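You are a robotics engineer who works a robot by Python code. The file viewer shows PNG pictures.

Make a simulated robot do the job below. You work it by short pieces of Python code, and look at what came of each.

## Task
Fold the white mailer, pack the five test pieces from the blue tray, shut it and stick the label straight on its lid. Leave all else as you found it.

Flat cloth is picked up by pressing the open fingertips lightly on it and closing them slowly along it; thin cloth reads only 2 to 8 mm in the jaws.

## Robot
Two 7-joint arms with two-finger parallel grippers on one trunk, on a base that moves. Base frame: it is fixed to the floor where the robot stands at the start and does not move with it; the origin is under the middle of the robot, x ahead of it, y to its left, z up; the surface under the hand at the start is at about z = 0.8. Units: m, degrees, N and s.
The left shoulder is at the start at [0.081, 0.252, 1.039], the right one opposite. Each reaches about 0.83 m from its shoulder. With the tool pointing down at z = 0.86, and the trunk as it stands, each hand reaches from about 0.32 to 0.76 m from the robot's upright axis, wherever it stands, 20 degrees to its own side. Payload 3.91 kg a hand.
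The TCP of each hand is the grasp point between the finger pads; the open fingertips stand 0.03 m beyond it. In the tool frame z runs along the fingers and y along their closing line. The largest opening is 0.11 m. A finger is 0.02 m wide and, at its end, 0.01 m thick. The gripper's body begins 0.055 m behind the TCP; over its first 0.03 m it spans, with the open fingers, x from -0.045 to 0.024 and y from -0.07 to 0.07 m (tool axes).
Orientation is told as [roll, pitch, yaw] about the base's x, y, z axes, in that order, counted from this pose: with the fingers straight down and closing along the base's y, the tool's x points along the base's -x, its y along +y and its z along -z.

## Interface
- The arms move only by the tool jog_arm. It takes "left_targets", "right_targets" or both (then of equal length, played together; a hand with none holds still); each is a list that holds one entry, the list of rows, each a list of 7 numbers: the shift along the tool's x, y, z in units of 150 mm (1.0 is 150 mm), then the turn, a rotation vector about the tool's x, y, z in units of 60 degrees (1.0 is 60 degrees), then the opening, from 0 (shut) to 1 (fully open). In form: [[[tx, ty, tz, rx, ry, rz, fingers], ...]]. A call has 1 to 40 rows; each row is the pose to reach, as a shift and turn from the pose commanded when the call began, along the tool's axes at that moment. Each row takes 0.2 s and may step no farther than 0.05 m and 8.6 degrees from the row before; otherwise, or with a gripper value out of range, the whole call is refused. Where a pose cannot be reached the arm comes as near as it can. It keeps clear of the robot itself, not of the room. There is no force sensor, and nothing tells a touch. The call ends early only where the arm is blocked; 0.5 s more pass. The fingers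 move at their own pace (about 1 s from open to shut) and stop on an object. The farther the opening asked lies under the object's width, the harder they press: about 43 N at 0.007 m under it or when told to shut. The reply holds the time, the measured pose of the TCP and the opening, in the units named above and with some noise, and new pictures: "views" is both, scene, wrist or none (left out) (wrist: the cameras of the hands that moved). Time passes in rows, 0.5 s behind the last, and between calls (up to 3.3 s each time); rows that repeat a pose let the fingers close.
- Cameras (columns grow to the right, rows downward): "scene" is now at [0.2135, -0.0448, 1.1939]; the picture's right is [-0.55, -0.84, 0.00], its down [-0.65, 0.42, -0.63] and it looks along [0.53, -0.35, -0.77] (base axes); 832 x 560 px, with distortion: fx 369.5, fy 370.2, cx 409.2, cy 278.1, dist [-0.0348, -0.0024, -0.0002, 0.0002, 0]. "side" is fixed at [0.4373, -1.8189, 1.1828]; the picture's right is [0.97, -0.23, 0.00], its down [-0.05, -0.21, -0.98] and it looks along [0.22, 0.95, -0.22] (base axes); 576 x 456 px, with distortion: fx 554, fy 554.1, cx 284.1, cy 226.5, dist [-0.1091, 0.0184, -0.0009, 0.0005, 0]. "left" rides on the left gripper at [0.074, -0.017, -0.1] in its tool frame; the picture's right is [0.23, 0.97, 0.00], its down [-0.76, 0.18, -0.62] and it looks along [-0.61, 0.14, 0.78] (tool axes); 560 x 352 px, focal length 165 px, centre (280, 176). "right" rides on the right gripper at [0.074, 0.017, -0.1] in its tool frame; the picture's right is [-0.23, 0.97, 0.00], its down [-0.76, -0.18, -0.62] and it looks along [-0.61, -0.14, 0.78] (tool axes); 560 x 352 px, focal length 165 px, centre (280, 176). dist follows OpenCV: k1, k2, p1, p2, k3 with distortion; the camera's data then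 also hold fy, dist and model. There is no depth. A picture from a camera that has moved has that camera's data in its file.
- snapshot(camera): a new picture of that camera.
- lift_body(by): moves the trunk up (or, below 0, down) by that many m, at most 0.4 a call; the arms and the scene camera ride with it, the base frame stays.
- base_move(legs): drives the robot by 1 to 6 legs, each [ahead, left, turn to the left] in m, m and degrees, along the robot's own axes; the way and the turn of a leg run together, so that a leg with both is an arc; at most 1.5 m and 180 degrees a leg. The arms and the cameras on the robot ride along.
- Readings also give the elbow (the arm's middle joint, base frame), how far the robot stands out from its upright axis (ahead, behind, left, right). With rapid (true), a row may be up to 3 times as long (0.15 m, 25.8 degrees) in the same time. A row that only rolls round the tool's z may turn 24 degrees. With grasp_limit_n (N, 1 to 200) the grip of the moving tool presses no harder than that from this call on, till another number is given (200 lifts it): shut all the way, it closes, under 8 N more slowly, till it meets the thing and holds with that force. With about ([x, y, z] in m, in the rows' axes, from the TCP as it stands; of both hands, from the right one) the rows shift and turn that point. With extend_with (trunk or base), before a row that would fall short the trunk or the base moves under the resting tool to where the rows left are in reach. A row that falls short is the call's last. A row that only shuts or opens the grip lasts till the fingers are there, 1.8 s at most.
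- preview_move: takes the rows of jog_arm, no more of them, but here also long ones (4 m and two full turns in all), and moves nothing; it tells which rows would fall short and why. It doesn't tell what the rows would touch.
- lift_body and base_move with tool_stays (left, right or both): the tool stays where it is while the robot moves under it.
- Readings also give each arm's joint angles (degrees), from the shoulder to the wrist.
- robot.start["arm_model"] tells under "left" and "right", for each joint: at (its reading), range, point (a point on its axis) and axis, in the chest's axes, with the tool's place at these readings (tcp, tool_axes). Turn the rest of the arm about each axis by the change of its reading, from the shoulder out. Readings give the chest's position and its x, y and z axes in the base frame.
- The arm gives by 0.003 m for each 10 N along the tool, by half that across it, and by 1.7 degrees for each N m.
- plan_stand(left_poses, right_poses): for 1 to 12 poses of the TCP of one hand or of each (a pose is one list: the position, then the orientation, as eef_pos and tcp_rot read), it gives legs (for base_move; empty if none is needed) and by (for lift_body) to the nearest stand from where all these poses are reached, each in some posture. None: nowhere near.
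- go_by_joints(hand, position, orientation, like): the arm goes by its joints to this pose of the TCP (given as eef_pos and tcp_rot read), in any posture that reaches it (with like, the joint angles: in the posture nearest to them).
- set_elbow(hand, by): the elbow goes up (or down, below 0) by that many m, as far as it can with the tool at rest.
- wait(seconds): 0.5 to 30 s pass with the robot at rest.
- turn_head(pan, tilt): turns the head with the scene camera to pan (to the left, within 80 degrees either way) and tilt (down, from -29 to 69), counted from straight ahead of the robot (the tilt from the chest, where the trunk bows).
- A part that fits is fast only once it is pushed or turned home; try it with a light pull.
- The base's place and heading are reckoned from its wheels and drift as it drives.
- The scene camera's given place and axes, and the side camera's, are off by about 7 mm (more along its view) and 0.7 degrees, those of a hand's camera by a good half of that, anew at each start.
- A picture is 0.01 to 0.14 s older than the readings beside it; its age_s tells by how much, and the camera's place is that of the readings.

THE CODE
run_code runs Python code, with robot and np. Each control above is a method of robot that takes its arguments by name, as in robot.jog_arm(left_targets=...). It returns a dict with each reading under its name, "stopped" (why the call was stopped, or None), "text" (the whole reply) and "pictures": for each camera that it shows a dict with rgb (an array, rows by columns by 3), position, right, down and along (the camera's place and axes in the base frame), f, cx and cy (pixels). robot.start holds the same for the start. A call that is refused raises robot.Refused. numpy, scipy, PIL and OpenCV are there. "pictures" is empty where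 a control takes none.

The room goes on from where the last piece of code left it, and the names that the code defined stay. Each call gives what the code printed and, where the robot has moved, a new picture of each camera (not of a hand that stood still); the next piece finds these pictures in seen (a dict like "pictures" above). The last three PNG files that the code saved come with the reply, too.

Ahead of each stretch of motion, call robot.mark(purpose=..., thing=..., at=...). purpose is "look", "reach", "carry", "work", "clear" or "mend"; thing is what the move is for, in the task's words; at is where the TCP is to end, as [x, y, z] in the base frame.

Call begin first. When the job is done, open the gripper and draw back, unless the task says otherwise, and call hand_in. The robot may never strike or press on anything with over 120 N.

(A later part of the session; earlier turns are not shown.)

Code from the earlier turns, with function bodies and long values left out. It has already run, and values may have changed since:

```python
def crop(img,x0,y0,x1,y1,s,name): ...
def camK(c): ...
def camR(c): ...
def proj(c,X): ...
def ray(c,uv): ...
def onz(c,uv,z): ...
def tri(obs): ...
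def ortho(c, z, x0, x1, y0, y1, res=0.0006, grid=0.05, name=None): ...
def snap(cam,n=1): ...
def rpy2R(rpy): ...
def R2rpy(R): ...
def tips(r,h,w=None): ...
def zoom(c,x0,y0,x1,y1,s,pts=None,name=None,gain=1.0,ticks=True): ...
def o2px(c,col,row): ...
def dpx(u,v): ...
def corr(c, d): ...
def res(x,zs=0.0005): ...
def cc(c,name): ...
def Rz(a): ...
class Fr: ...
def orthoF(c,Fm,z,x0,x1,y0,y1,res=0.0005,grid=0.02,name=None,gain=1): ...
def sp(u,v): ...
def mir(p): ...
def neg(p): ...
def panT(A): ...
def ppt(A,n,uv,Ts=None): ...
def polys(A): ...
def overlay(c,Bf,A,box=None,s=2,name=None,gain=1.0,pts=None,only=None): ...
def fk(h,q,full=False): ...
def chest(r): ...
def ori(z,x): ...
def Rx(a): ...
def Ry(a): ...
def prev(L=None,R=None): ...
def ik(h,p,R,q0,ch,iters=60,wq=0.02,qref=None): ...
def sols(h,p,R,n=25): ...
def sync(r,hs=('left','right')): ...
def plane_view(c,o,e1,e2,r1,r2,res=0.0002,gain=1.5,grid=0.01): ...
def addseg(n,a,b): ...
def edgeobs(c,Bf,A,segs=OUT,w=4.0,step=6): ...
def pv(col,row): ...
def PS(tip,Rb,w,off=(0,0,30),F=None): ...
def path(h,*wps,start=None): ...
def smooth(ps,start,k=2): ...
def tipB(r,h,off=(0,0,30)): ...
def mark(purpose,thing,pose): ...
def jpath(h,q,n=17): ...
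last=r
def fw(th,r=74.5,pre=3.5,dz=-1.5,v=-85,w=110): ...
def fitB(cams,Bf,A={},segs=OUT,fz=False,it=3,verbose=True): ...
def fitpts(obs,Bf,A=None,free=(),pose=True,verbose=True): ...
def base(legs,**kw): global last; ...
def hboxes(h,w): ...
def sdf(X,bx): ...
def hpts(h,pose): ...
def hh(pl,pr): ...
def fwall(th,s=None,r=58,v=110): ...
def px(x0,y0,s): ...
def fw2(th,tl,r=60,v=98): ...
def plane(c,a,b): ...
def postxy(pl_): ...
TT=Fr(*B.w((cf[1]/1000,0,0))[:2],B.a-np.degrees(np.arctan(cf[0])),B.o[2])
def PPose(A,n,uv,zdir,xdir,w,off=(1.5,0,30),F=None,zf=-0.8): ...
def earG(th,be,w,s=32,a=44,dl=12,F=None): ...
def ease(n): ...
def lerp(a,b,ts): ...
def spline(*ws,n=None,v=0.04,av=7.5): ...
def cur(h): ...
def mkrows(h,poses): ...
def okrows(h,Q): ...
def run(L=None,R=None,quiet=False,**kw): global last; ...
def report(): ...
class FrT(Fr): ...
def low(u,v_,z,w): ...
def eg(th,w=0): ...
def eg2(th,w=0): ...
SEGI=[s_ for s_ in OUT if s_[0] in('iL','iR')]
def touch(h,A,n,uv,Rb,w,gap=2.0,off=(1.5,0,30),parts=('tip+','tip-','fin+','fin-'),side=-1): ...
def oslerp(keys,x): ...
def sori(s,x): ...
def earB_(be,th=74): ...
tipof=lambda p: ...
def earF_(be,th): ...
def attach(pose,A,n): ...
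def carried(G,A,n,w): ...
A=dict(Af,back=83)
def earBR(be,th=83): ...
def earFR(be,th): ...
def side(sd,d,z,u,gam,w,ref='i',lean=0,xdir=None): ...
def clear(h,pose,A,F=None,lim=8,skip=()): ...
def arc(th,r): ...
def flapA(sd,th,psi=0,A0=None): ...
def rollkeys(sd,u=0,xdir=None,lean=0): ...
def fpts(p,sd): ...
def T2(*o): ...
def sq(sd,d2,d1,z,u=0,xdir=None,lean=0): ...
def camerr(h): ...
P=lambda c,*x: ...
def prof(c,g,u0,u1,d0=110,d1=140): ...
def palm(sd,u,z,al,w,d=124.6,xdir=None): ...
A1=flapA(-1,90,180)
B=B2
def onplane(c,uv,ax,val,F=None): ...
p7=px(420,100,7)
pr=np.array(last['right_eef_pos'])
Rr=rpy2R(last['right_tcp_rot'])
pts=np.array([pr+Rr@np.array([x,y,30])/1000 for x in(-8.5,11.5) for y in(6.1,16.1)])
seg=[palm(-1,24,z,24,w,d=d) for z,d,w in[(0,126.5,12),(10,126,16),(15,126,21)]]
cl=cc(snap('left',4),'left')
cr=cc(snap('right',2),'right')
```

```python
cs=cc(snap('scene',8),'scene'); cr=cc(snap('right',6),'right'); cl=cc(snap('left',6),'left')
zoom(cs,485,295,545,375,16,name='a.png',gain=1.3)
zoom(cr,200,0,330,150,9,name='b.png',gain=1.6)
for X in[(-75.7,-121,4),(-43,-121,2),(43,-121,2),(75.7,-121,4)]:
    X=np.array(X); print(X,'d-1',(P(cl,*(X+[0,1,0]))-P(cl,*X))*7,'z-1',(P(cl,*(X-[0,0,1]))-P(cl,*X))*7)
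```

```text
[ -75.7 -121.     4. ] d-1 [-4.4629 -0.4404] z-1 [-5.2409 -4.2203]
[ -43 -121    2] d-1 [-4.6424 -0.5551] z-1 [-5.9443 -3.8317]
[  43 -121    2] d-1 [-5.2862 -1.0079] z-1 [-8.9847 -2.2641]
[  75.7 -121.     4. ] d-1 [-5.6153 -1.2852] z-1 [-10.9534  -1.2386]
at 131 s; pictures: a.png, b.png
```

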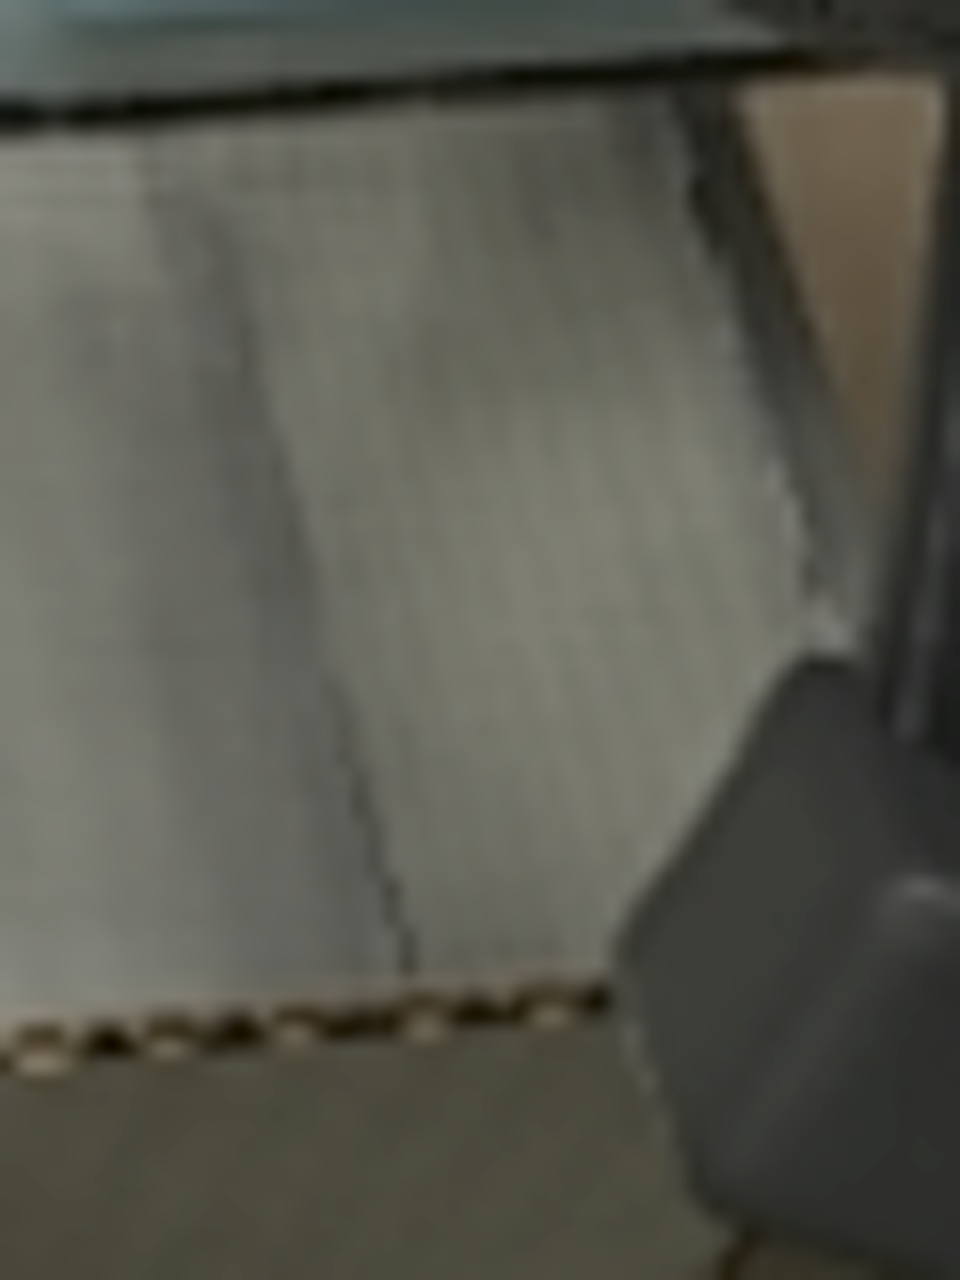

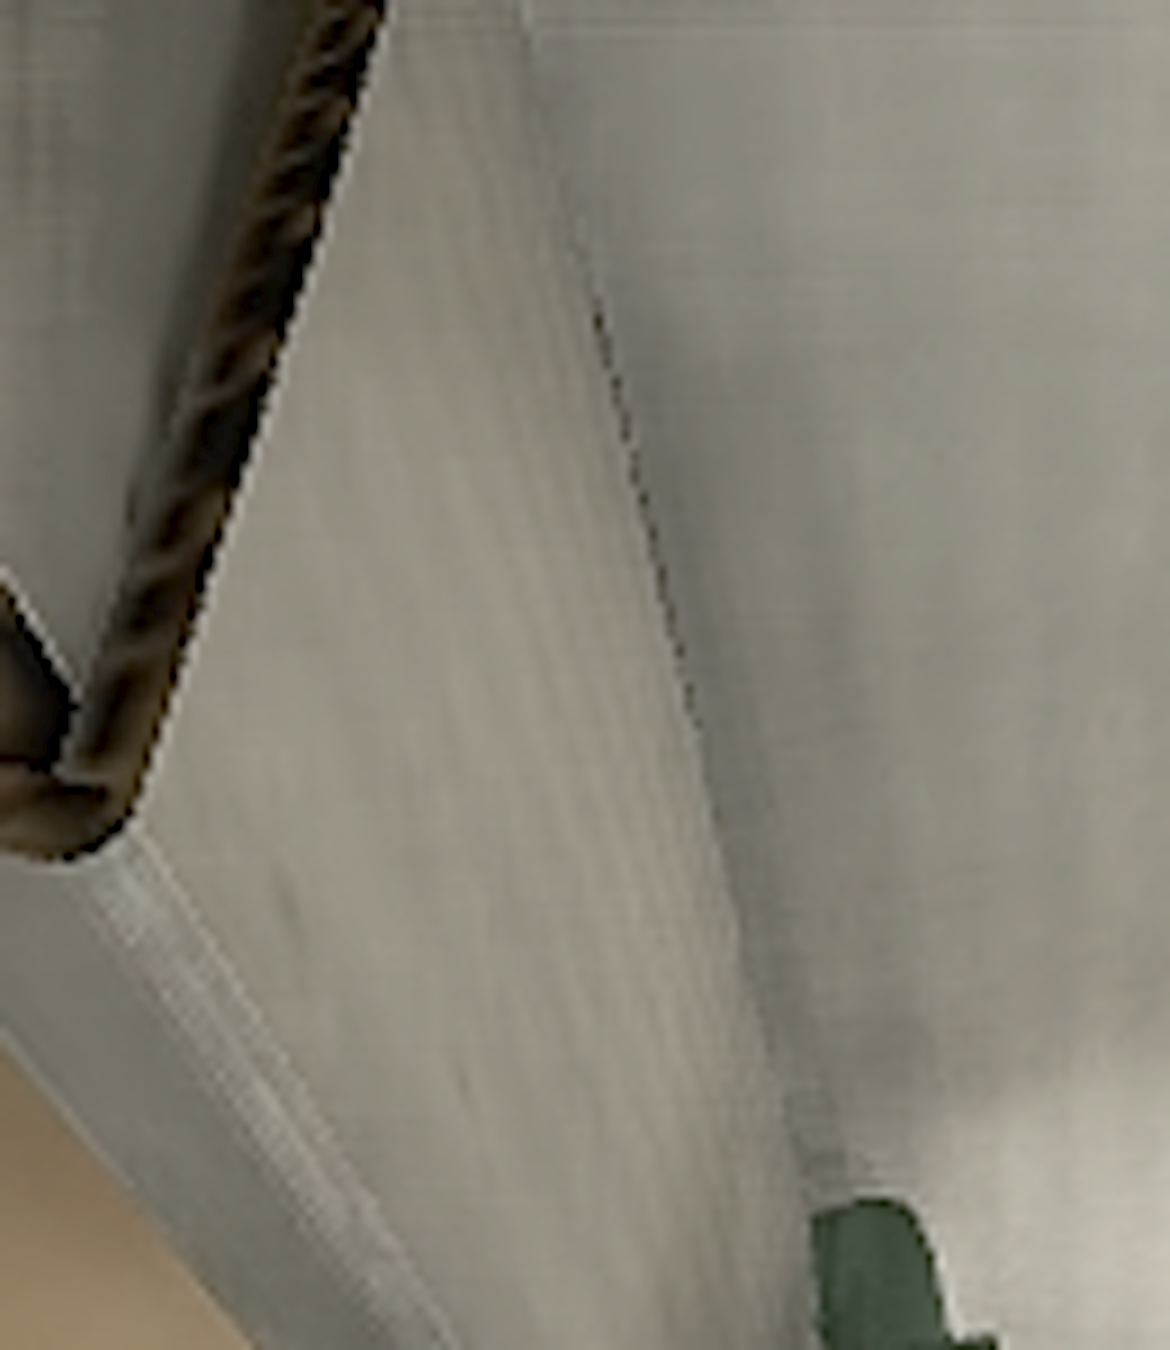

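```python
seg=[palm(-1,24,z,24,w,d=d) for z,d,w in[(15,126.5,15),(15,127.5,10.5),(14,128,10.5),(10,128,10.5),(6,128,10.5),(2,128,10.5),(-2,128,10.5)]]
mark('work','right inner wall of the white mailer',seg[-1])
r=run(R=seg)
cl=cc(snap('left',4),'left'); zoom(cl,420,100,560,300,7,name='c.png')
cr=cc(snap('right',2),'right'); zoom(cr,100,0,420,230,4,name='b.png')
for u0,u1 in[(45,55),(62,72),(-52,-35)]:
    ds,o=prof(cl,cl['rgb'].astype(float).mean(2),u0,u1,116,132); print((u0,u1),' '.join('%g:%d'%(d,x) for d,x in zip(ds,o)))
print(camerr('right'))
```

```text
t 133.3 left tip [ 17.7 127.3   4.1] err [0.2 0.3 8.6] [-0.2 -0.2  0.9] w 0.0023 q [ 141.   34. -116.  124. -102.   69.   94.]
t 133.3 right tip [  23.9 -124.9    7.6] err [0.1 2.9 9.7] [0.5 0.4 0.1] w 0.0114 q [ 135.   35. -110.  125.   66.  -72.   91.]
(45, 55) 116:116 116.5:126 117:122 117.5:92 118:45 118.5:8 119:6 119.5:38 120:77 120.5:90 121:66 121.5:28 122:7 122.5:19 123:50 123.5:78 124:89 124.5:87 125:83 125.5:82 126:83 126.5:85 127:87 127.5:90 128:92 128.5:94 129:96 129.5:98 130:99 130.5:99 131:99 131.5:100
(62, 72) 116:96 116.5:96 117:95 117.5:94 118:93 118.5:91 119:90 119.5:89 120:87 120.5:86 121:83 121.5:80 122:78 122.5:77 123:78 123.5:77 124:71 124.5:61 125:55 125.5:62 126:75 126.5:83 127:83 127.5:80 128:81 128.5:84 129:87 129.5:89 130:90 130.5:92 131:92 131.5:93
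(-52, -35) 116:92 116.5:79 117:52 117.5:23 118:9 118.5:21 119:49 119.5:72 120:72 120.5:51 121:25 121.5:16 122:30 122.5:56 123:78 123.5:86 124:84 124.5:79 125:76 125.5:76 126:78 126.5:80 127:81 127.5:83 128:84 128.5:86 129:86 129.5:87 130:88 130.5:90 131:91 131.5:92
[-0.5  4.3 12.2]
at 133 s; pictures: scene, right, side, c.png, b.png
```

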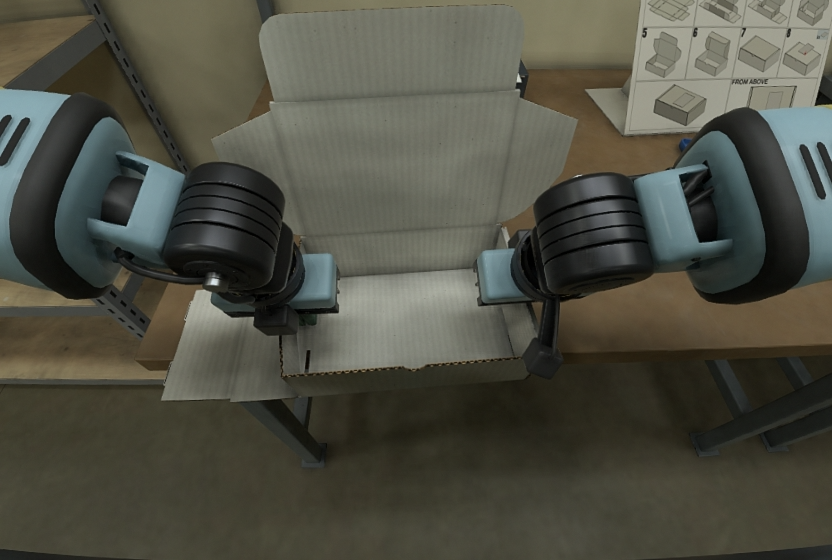

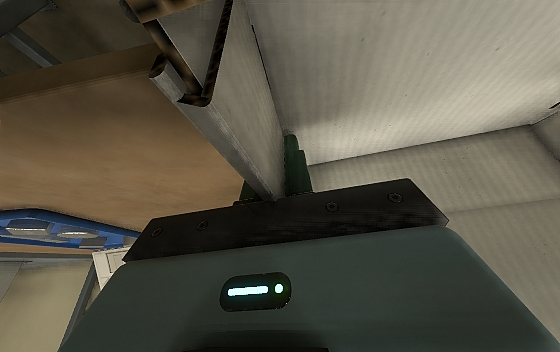

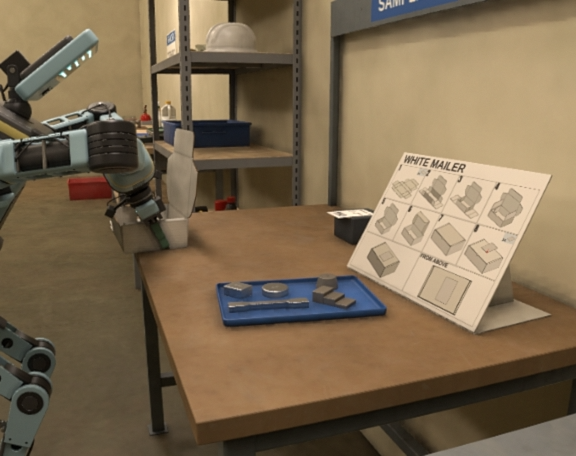

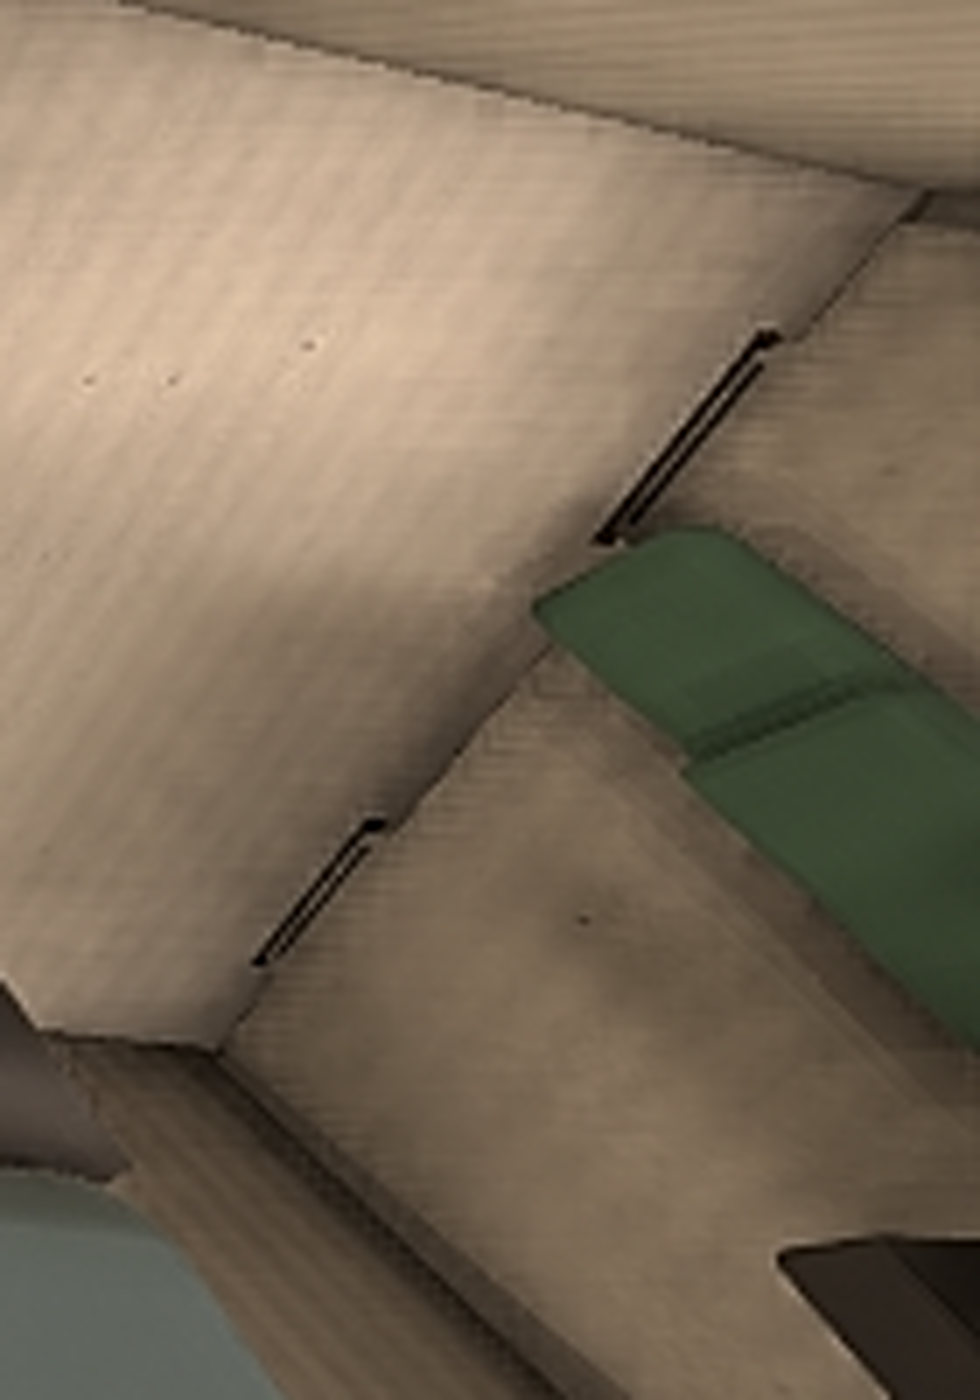

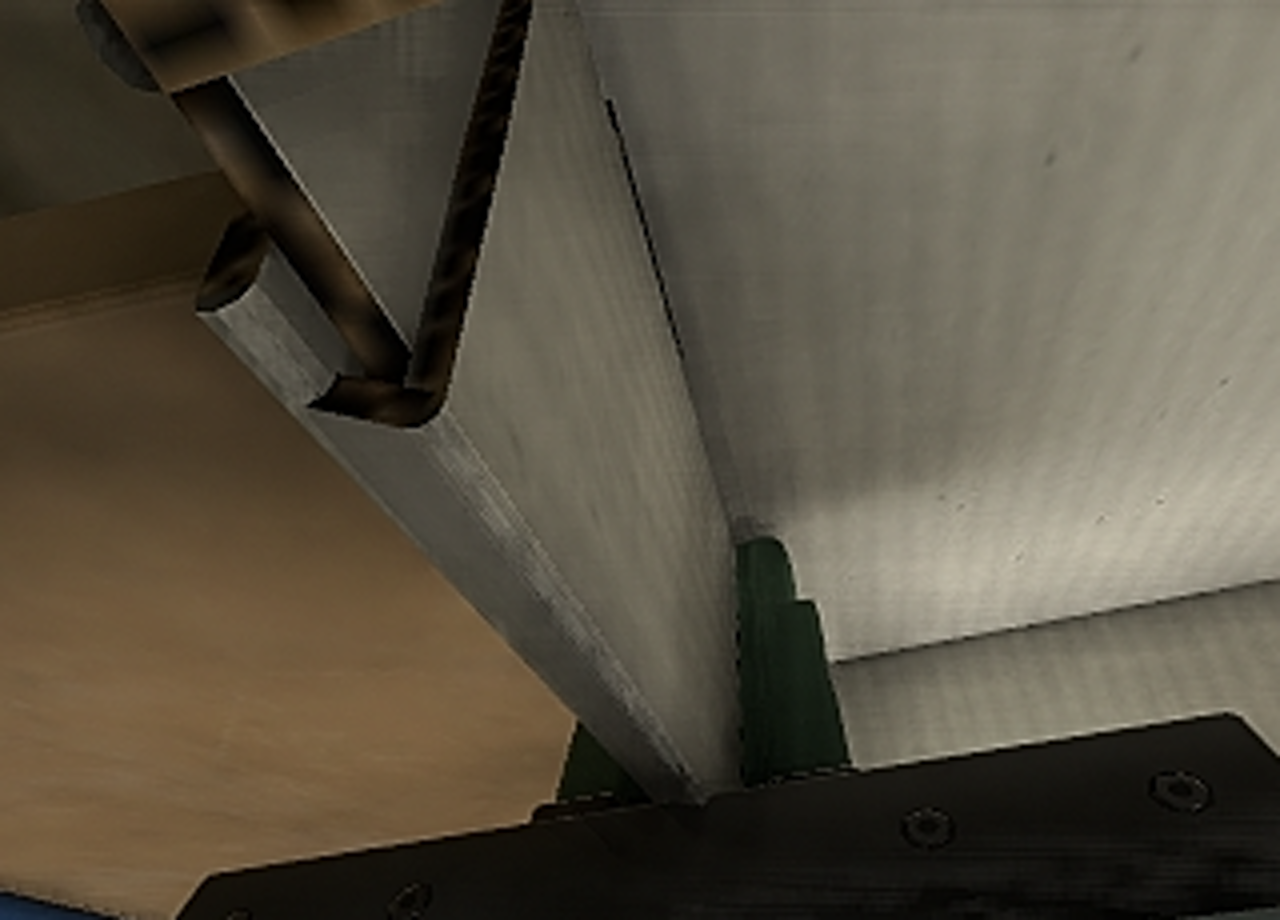

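```python
seg=[palm(-1,24,z,24,w,d=d) for z,d,w in[(-4,127.5,7),(-5,126.5,3),(-6,126,0)]]
mark('work','right inner wall of the white mailer',seg[-1])
r=run(R=seg)
def tablook():
    global cl,cr
    cl=cc(snap('left',4),'left'); zoom(cl,420,100,560,300,7,name='c.png')
    cr=cc(snap('right',2),'right'); zoom(cr,100,0,420,230,4,name='b.png')
    for u0,u1 in[(45,55),(62,72),(-52,-35)]:
        ds,o=prof(cl,cl['rgb'].astype(float).mean(2),u0,u1,115,132); print((u0,u1),' '.join('%g:%d'%(d,x) for d,x in zip(ds,o)))
    print(camerr('right'))
tablook()
```

```text
t 134.1 left tip [ 17.7 127.4   4.2] err [0.2 0.3 8.6] [-0.  -0.3  0.9] w 0.0023 q [ 141.   34. -116.  124. -102.   69.   94.]
t 134.1 right tip [  23.6 -124.7    7.1] err [-0.1  1.3 13.3] [-0.   0.6  0. ] w 0.0086 q [ 135.   35. -110.  125.   66.  -73.   91.]
(45, 55) 115:105 115.5:106 116:113 116.5:120 117:113 117.5:83 118:41 118.5:7 119:-5 119.5:8 120:41 120.5:75 121:83 121.5:59 122:23 122.5:6 123:18 123.5:48 124:72 124.5:82 125:80 125.5:76 126:76 126.5:78 127:80 127.5:81 128:83 128.5:85 129:88 129.5:90 130:93 130.5:94 131:94 131.5:94
(62, 72) 115:97 115.5:95 116:94 116.5:93 117:93 117.5:92 118:91 118.5:90 119:89 119.5:88 120:87 120.5:86 121:84 121.5:82 122:79 122.5:77 123:77 123.5:80 124:76 124.5:60 125:41 125.5:38 126:55 126.5:74 127:81 127.5:77 128:75 128.5:76 129:79 129.5:81 130:82 130.5:83 131:85 131.5:86
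(-52, -35) 115:86 115.5:90 116:91 116.5:80 117:57 117.5:28 118:5 118.5:0 119:14 119.5:35 120:50 120.5:48 121:32 121.5:15 122:10 122.5:22 123:43 123.5:61 124:69 124.5:68 125:65 125.5:63 126:64 126.5:66 127:69 127.5:71 128:73 128.5:75 129:77 129.5:78 130:80 130.5:81 131:83 131.5:84
[-0.4  0.8 16.3]
at 134 s; pictures: scene, side, c.png, b.png
```

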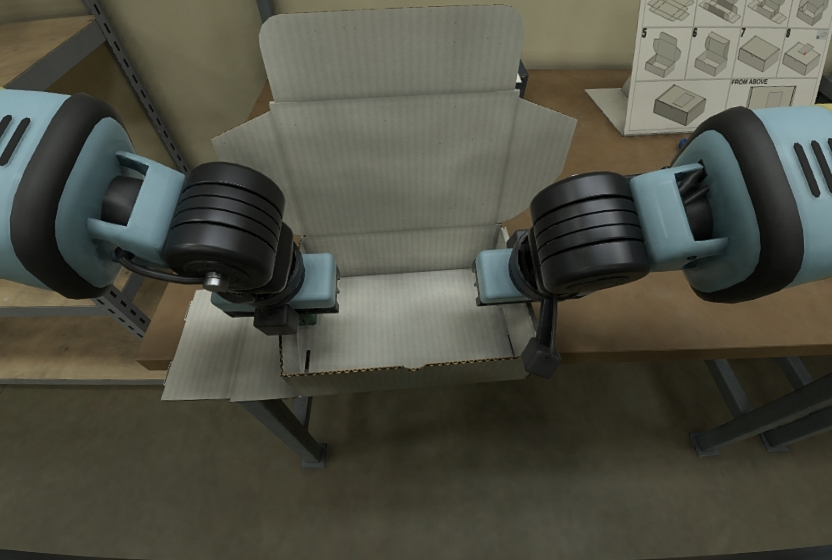

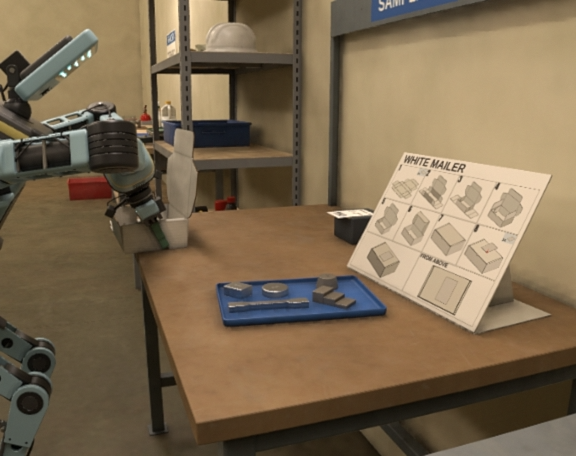

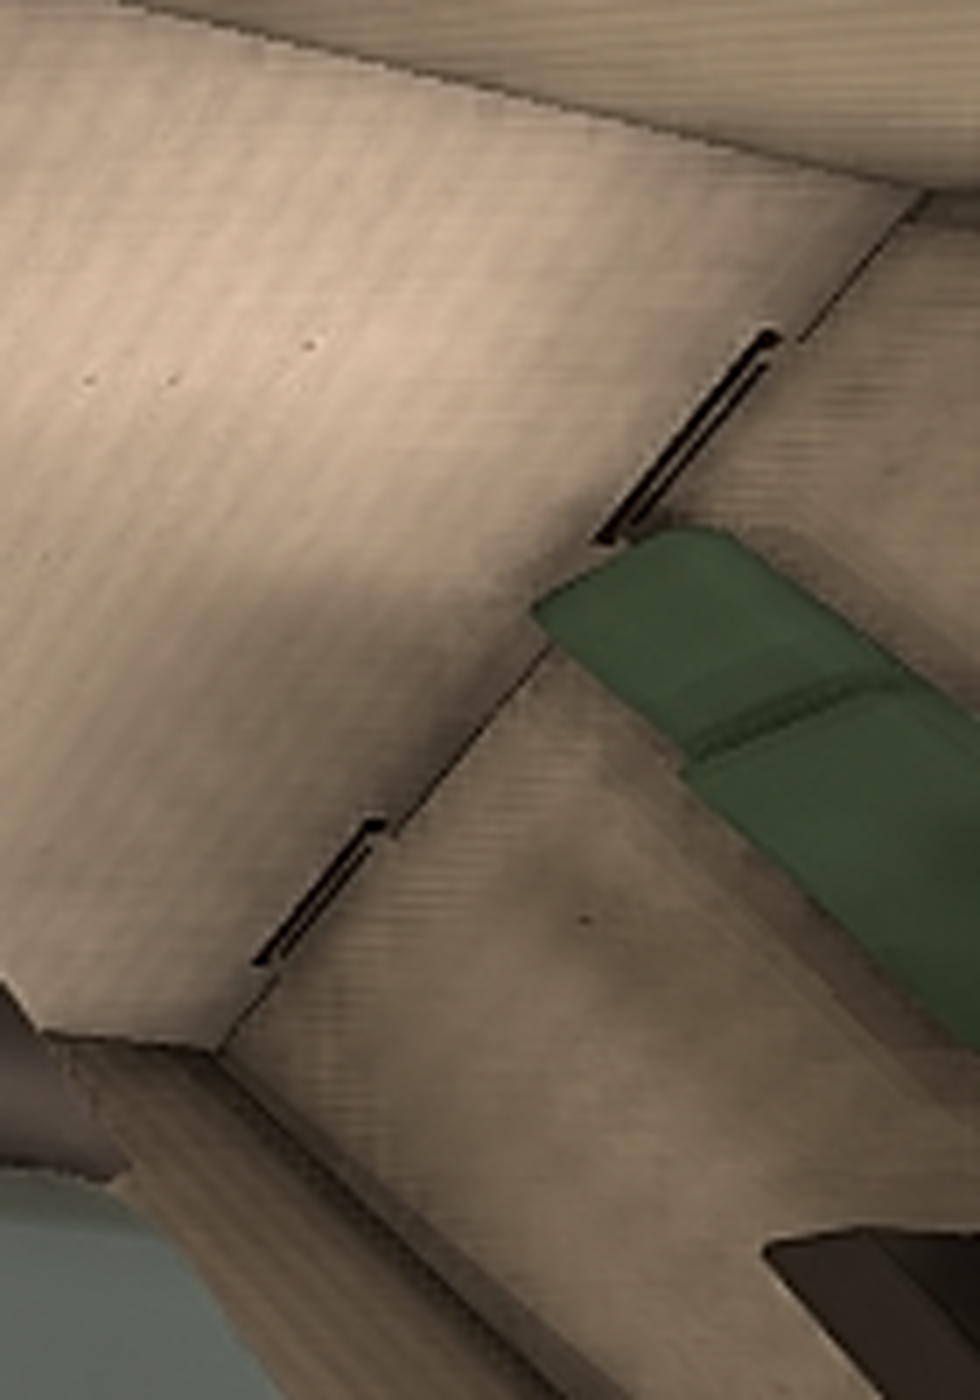

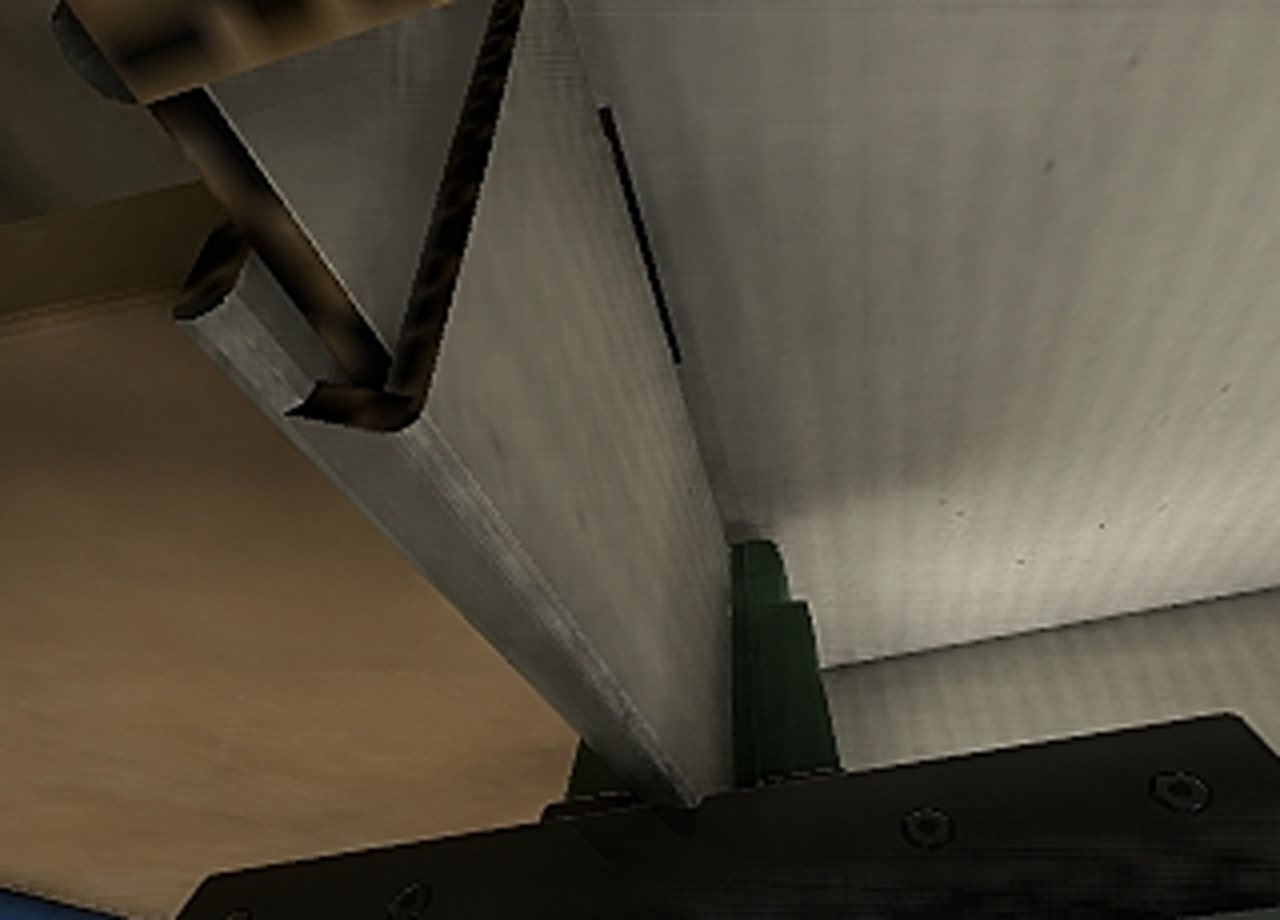

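```python
pL=cur('left')
Ls=[(pL[0],pL[1],w/110) for w in(5,8,8,8,8)]
seg=[palm(-1,24,z,24,w,d=d) for z,d,w in[(-5,126.5,0),(-4,127.5,6),(-4,128.5,10),(-5,129,10),(-6,129,10)]]
mark('work','right inner wall of the white mailer',seg[-1])
r=run(L=Ls,R=seg)
tablook()
c2=cc(snap('side',4),'side'); overlay(c2,B,dict(A1,back=84.5,front=83),box=(60,110,260,310),s=5,name='a.png')
```

```text
t 135.4 left tip [ 17.4 125.7   4.1] err [-0.4 -1.1  8.5] [-0.4 -0.7  0.3] w 0.0102 q [ 141.   34. -116.  125. -102.   69.   94.]
t 135.4 right tip [  23.9 -124.5    5.8] err [ 0.3  4.5 12. ] [ 0.   0.9 -0.3] w 0.0105 q [ 134.   35. -110.  125.   66.  -73.   91.]
(45, 55) 115:114 115.5:113 116:112 116.5:111 117:110 117.5:109 118:107 118.5:106 119:108 119.5:114 120:118 120.5:108 121:83 121.5:51 122:29 122.5:22 123:30 123.5:45 124:61 124.5:73 125:77 125.5:77 126:75 126.5:74 127:74 127.5:75 128:77 128.5:79 129:81 129.5:83 130:85 130.5:87 131:88 131.5:90
(62, 72) 115:106 115.5:105 116:104 116.5:103 117:102 117.5:101 118:99 118.5:97 119:95 119.5:94 120:92 120.5:91 121:90 121.5:89 122:88 122.5:87 123:87 123.5:88 124:88 124.5:86 125:81 125.5:75 126:71 126.5:69 127:70 127.5:70 128:71 128.5:72 129:73 129.5:75 130:77 130.5:79 131:81 131.5:83
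(-52, -35) 115:82 115.5:81 116:81 116.5:81 117:80 117.5:79 118:79 118.5:79 119:82 119.5:82 120:77 120.5:65 121:48 121.5:32 122:23 122.5:24 123:34 123.5:48 124:61 124.5:69 125:71 125.5:69 126:67 126.5:66 127:67 127.5:68 128:70 128.5:72 129:73 129.5:75 130:76 130.5:78 131:79 131.5:81
[-0.2  5.4 13.6]
at 136 s; pictures: scene, left, side, c.png, b.png, a.png
```

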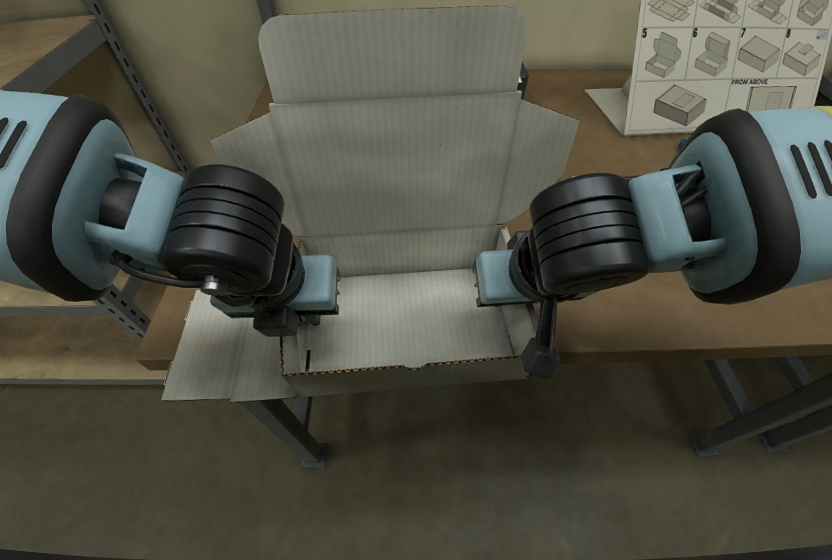

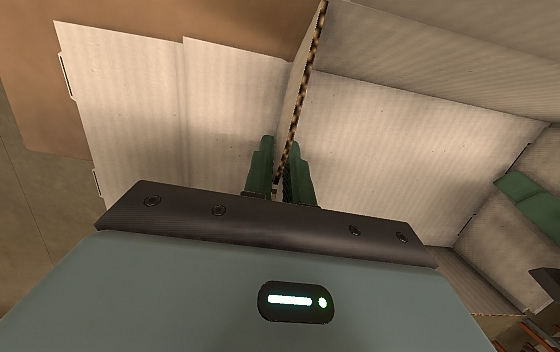

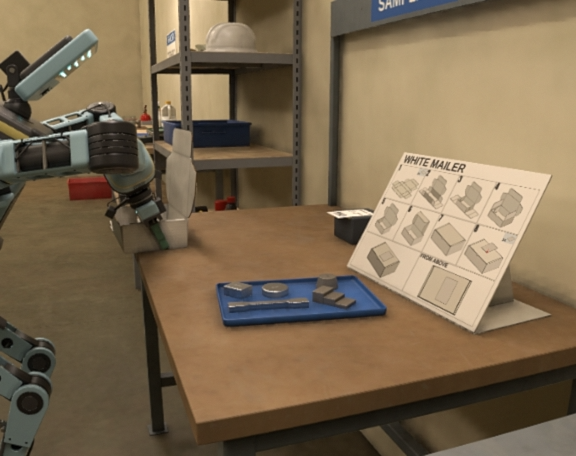

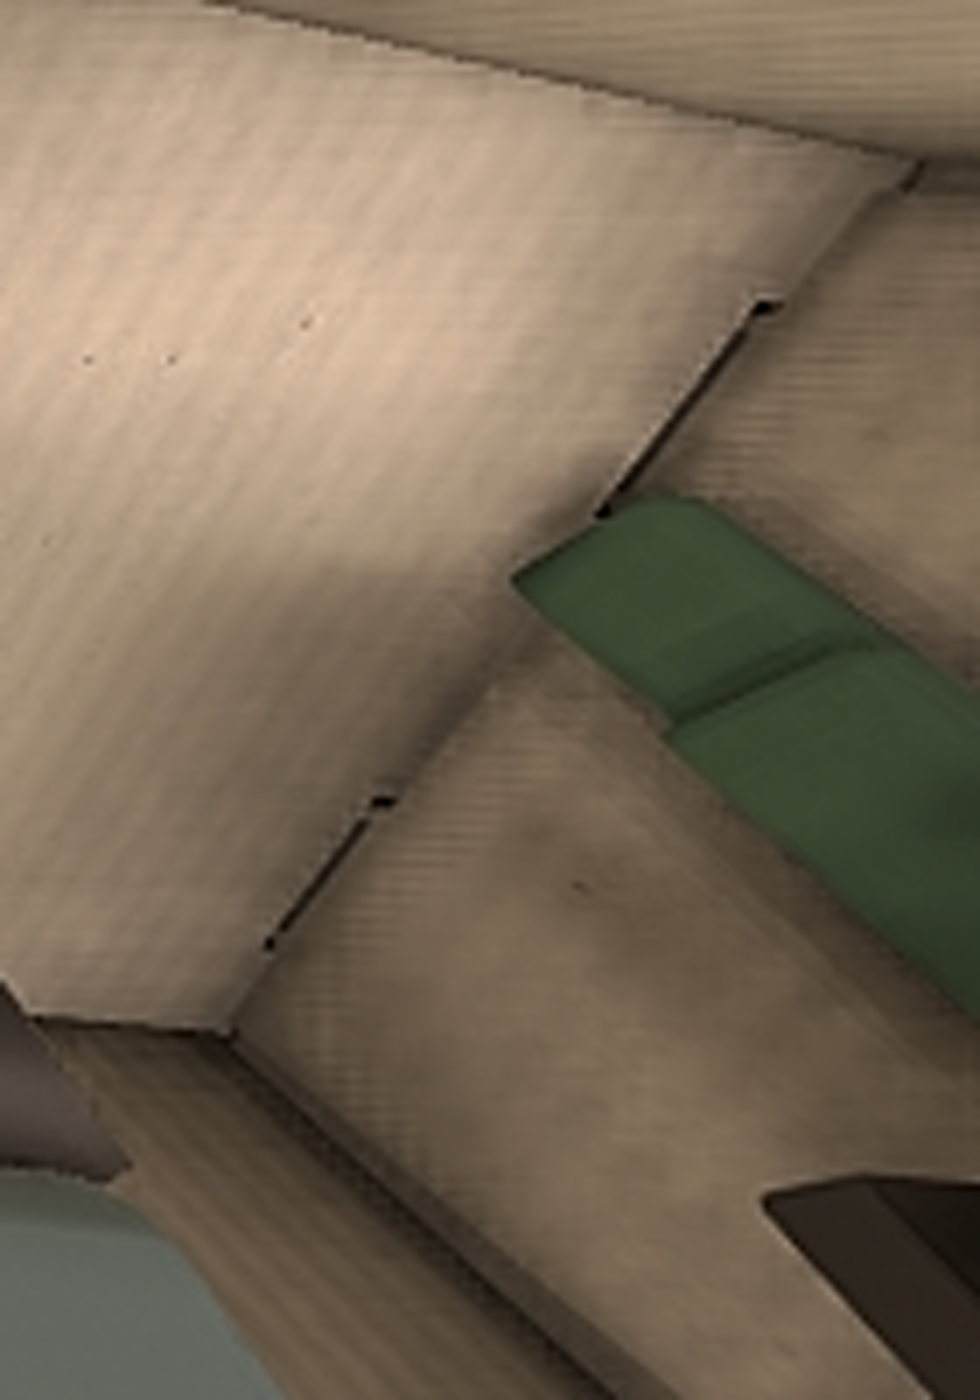

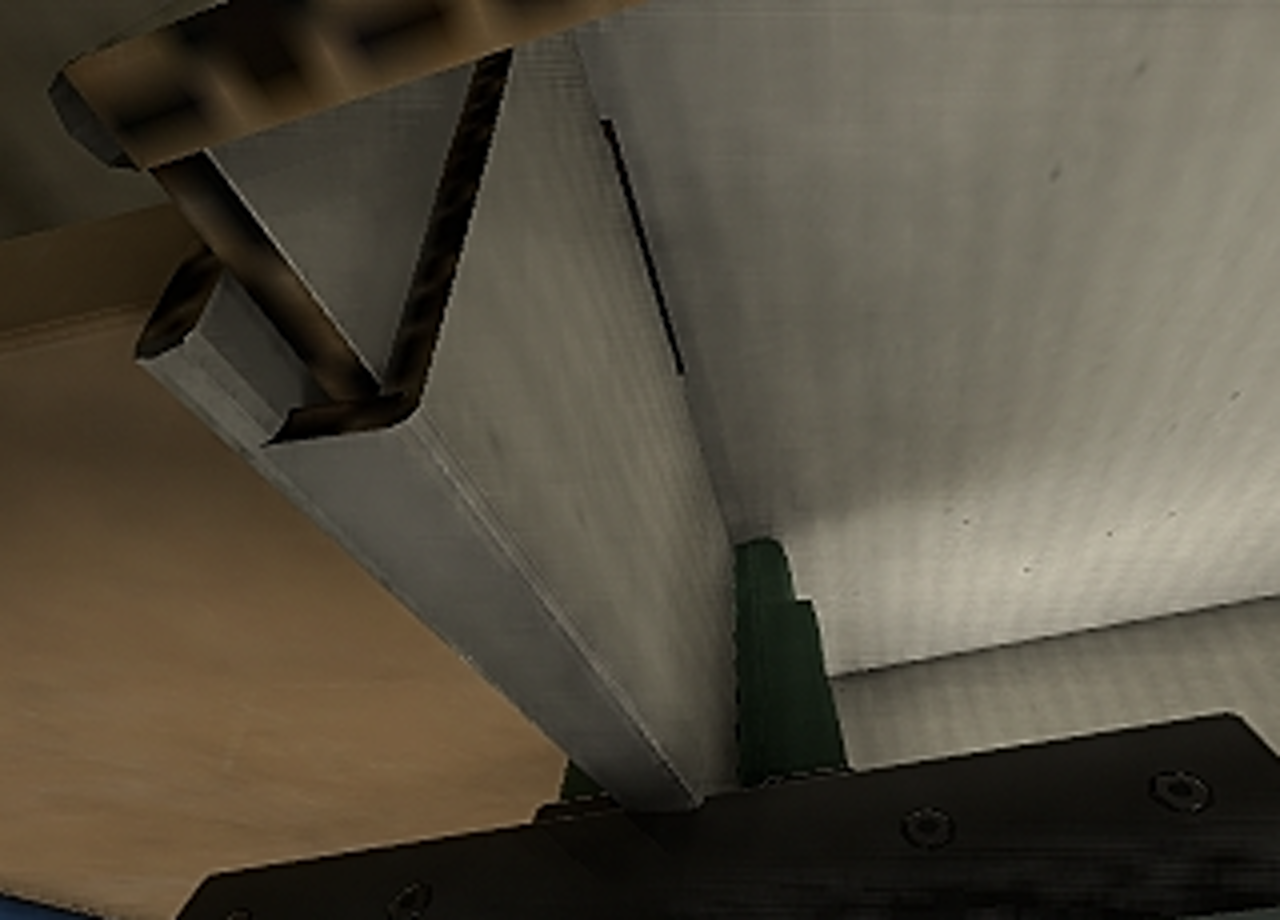

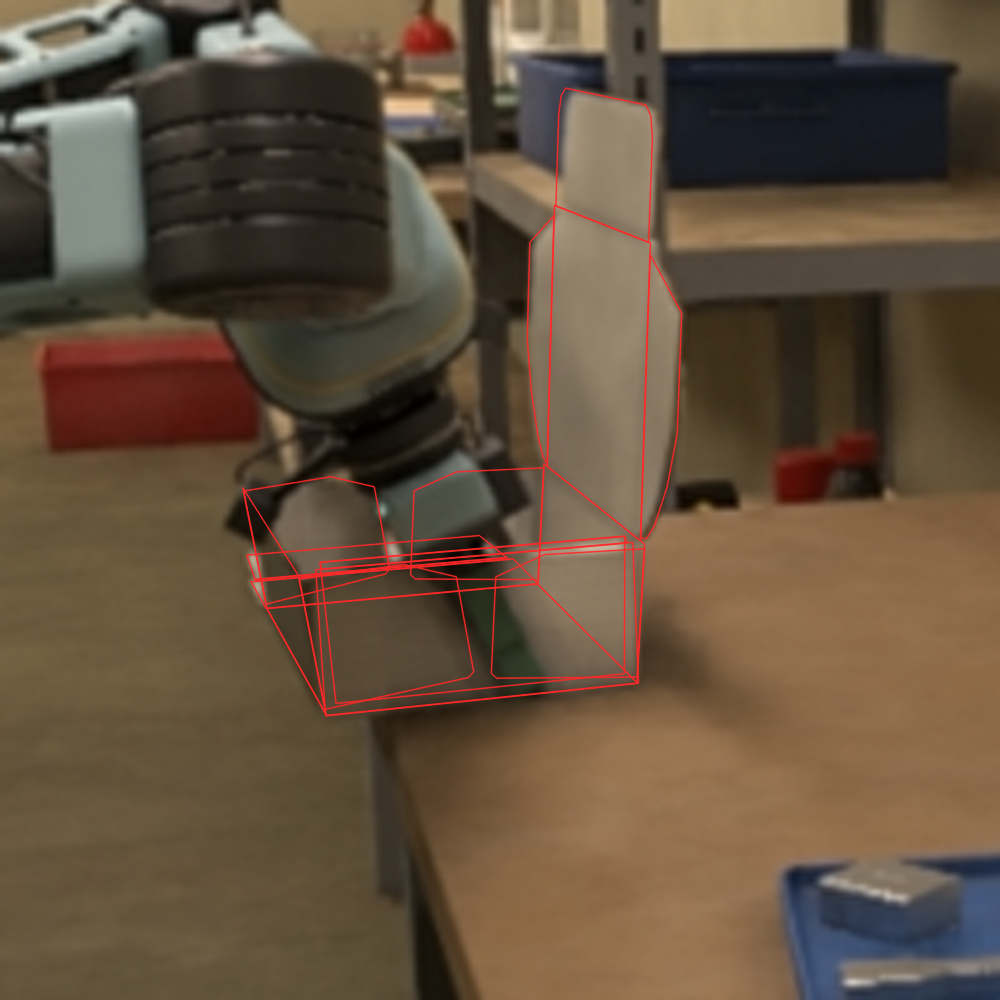

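```python
A.update(front=85,back=84.5,oR=90,sR=90,iR=90,eFR=90,eBR=90,eBL=90)
cs=cc(snap('scene',4),'scene'); cl=cc(snap('left',3),'left')
SEGL=[s_ for s_ in SEGI if s_[0]=='iL']
B1=fitB([cs,cl],B,A={},segs=SEGL)
overlay(cs,B1,A,box=(120,150,620,440),s=3.3,name='a.png')
tl=lambda al: ori((np.sin(np.radians(al)),0,-np.cos(np.radians(al))),(1,0,0))
def earpush(phi,al,w,r=58,h=24):
    a=dict(A,eBL=phi); R_,t_=panT(a)['eBL']; c=(R_@np.array([81.5+h,125+r,-2])/1000+t_)*1000
    return PS(c,tl(al),w,off=(11.5,-w/2,30)),a
EP=[earpush(*k) for k in[(100,17,22,57,22),(118,20,38,57,25),(136,23,48,57,27),(152,26,50,58,28),(166,28,50,60,28)]]
for p,a in EP: print(a['eBL'],tipof(p).round(0),clear('left',p,a,lim=8),hh(p,cur('right')))
print(prev(L=spline(cur('left'),*[p for p,_ in EP],v=0.025)))
print((B.l(TT.w(np.array([[0,v,0] for v in(-0.3,0,0.2,0.325)])))*1000).round(0))
```

```text
n [10, 18] rms 0.62 shift [0.5 1.2 0. ] turn -0.24
100 [ 16. 106.  24.] {'eBL/tip-': 2.5, 'eBL/fin-': 4.2} 113.1
118 [22. 81. 26.] {'eBL/tip-': 3.2} 88.0
136 [33. 61. 26.] {'eBL/tip-': 3.0} 68.4
152 [45. 50. 26.] {'eBL/tip-': 2.8} 56.7
166 [58. 42. 24.] {'lid/cam': 6.6, 'eBL/tip-': 2.0} 49.3
every row is in reach
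[[ -64. -290.   -0.]
 [ -44.    9.   -0.]
 [ -30.  209.   -0.]
 [ -22.  333.   -0.]]
at 136 s; pictures: scene, side, a.png
```

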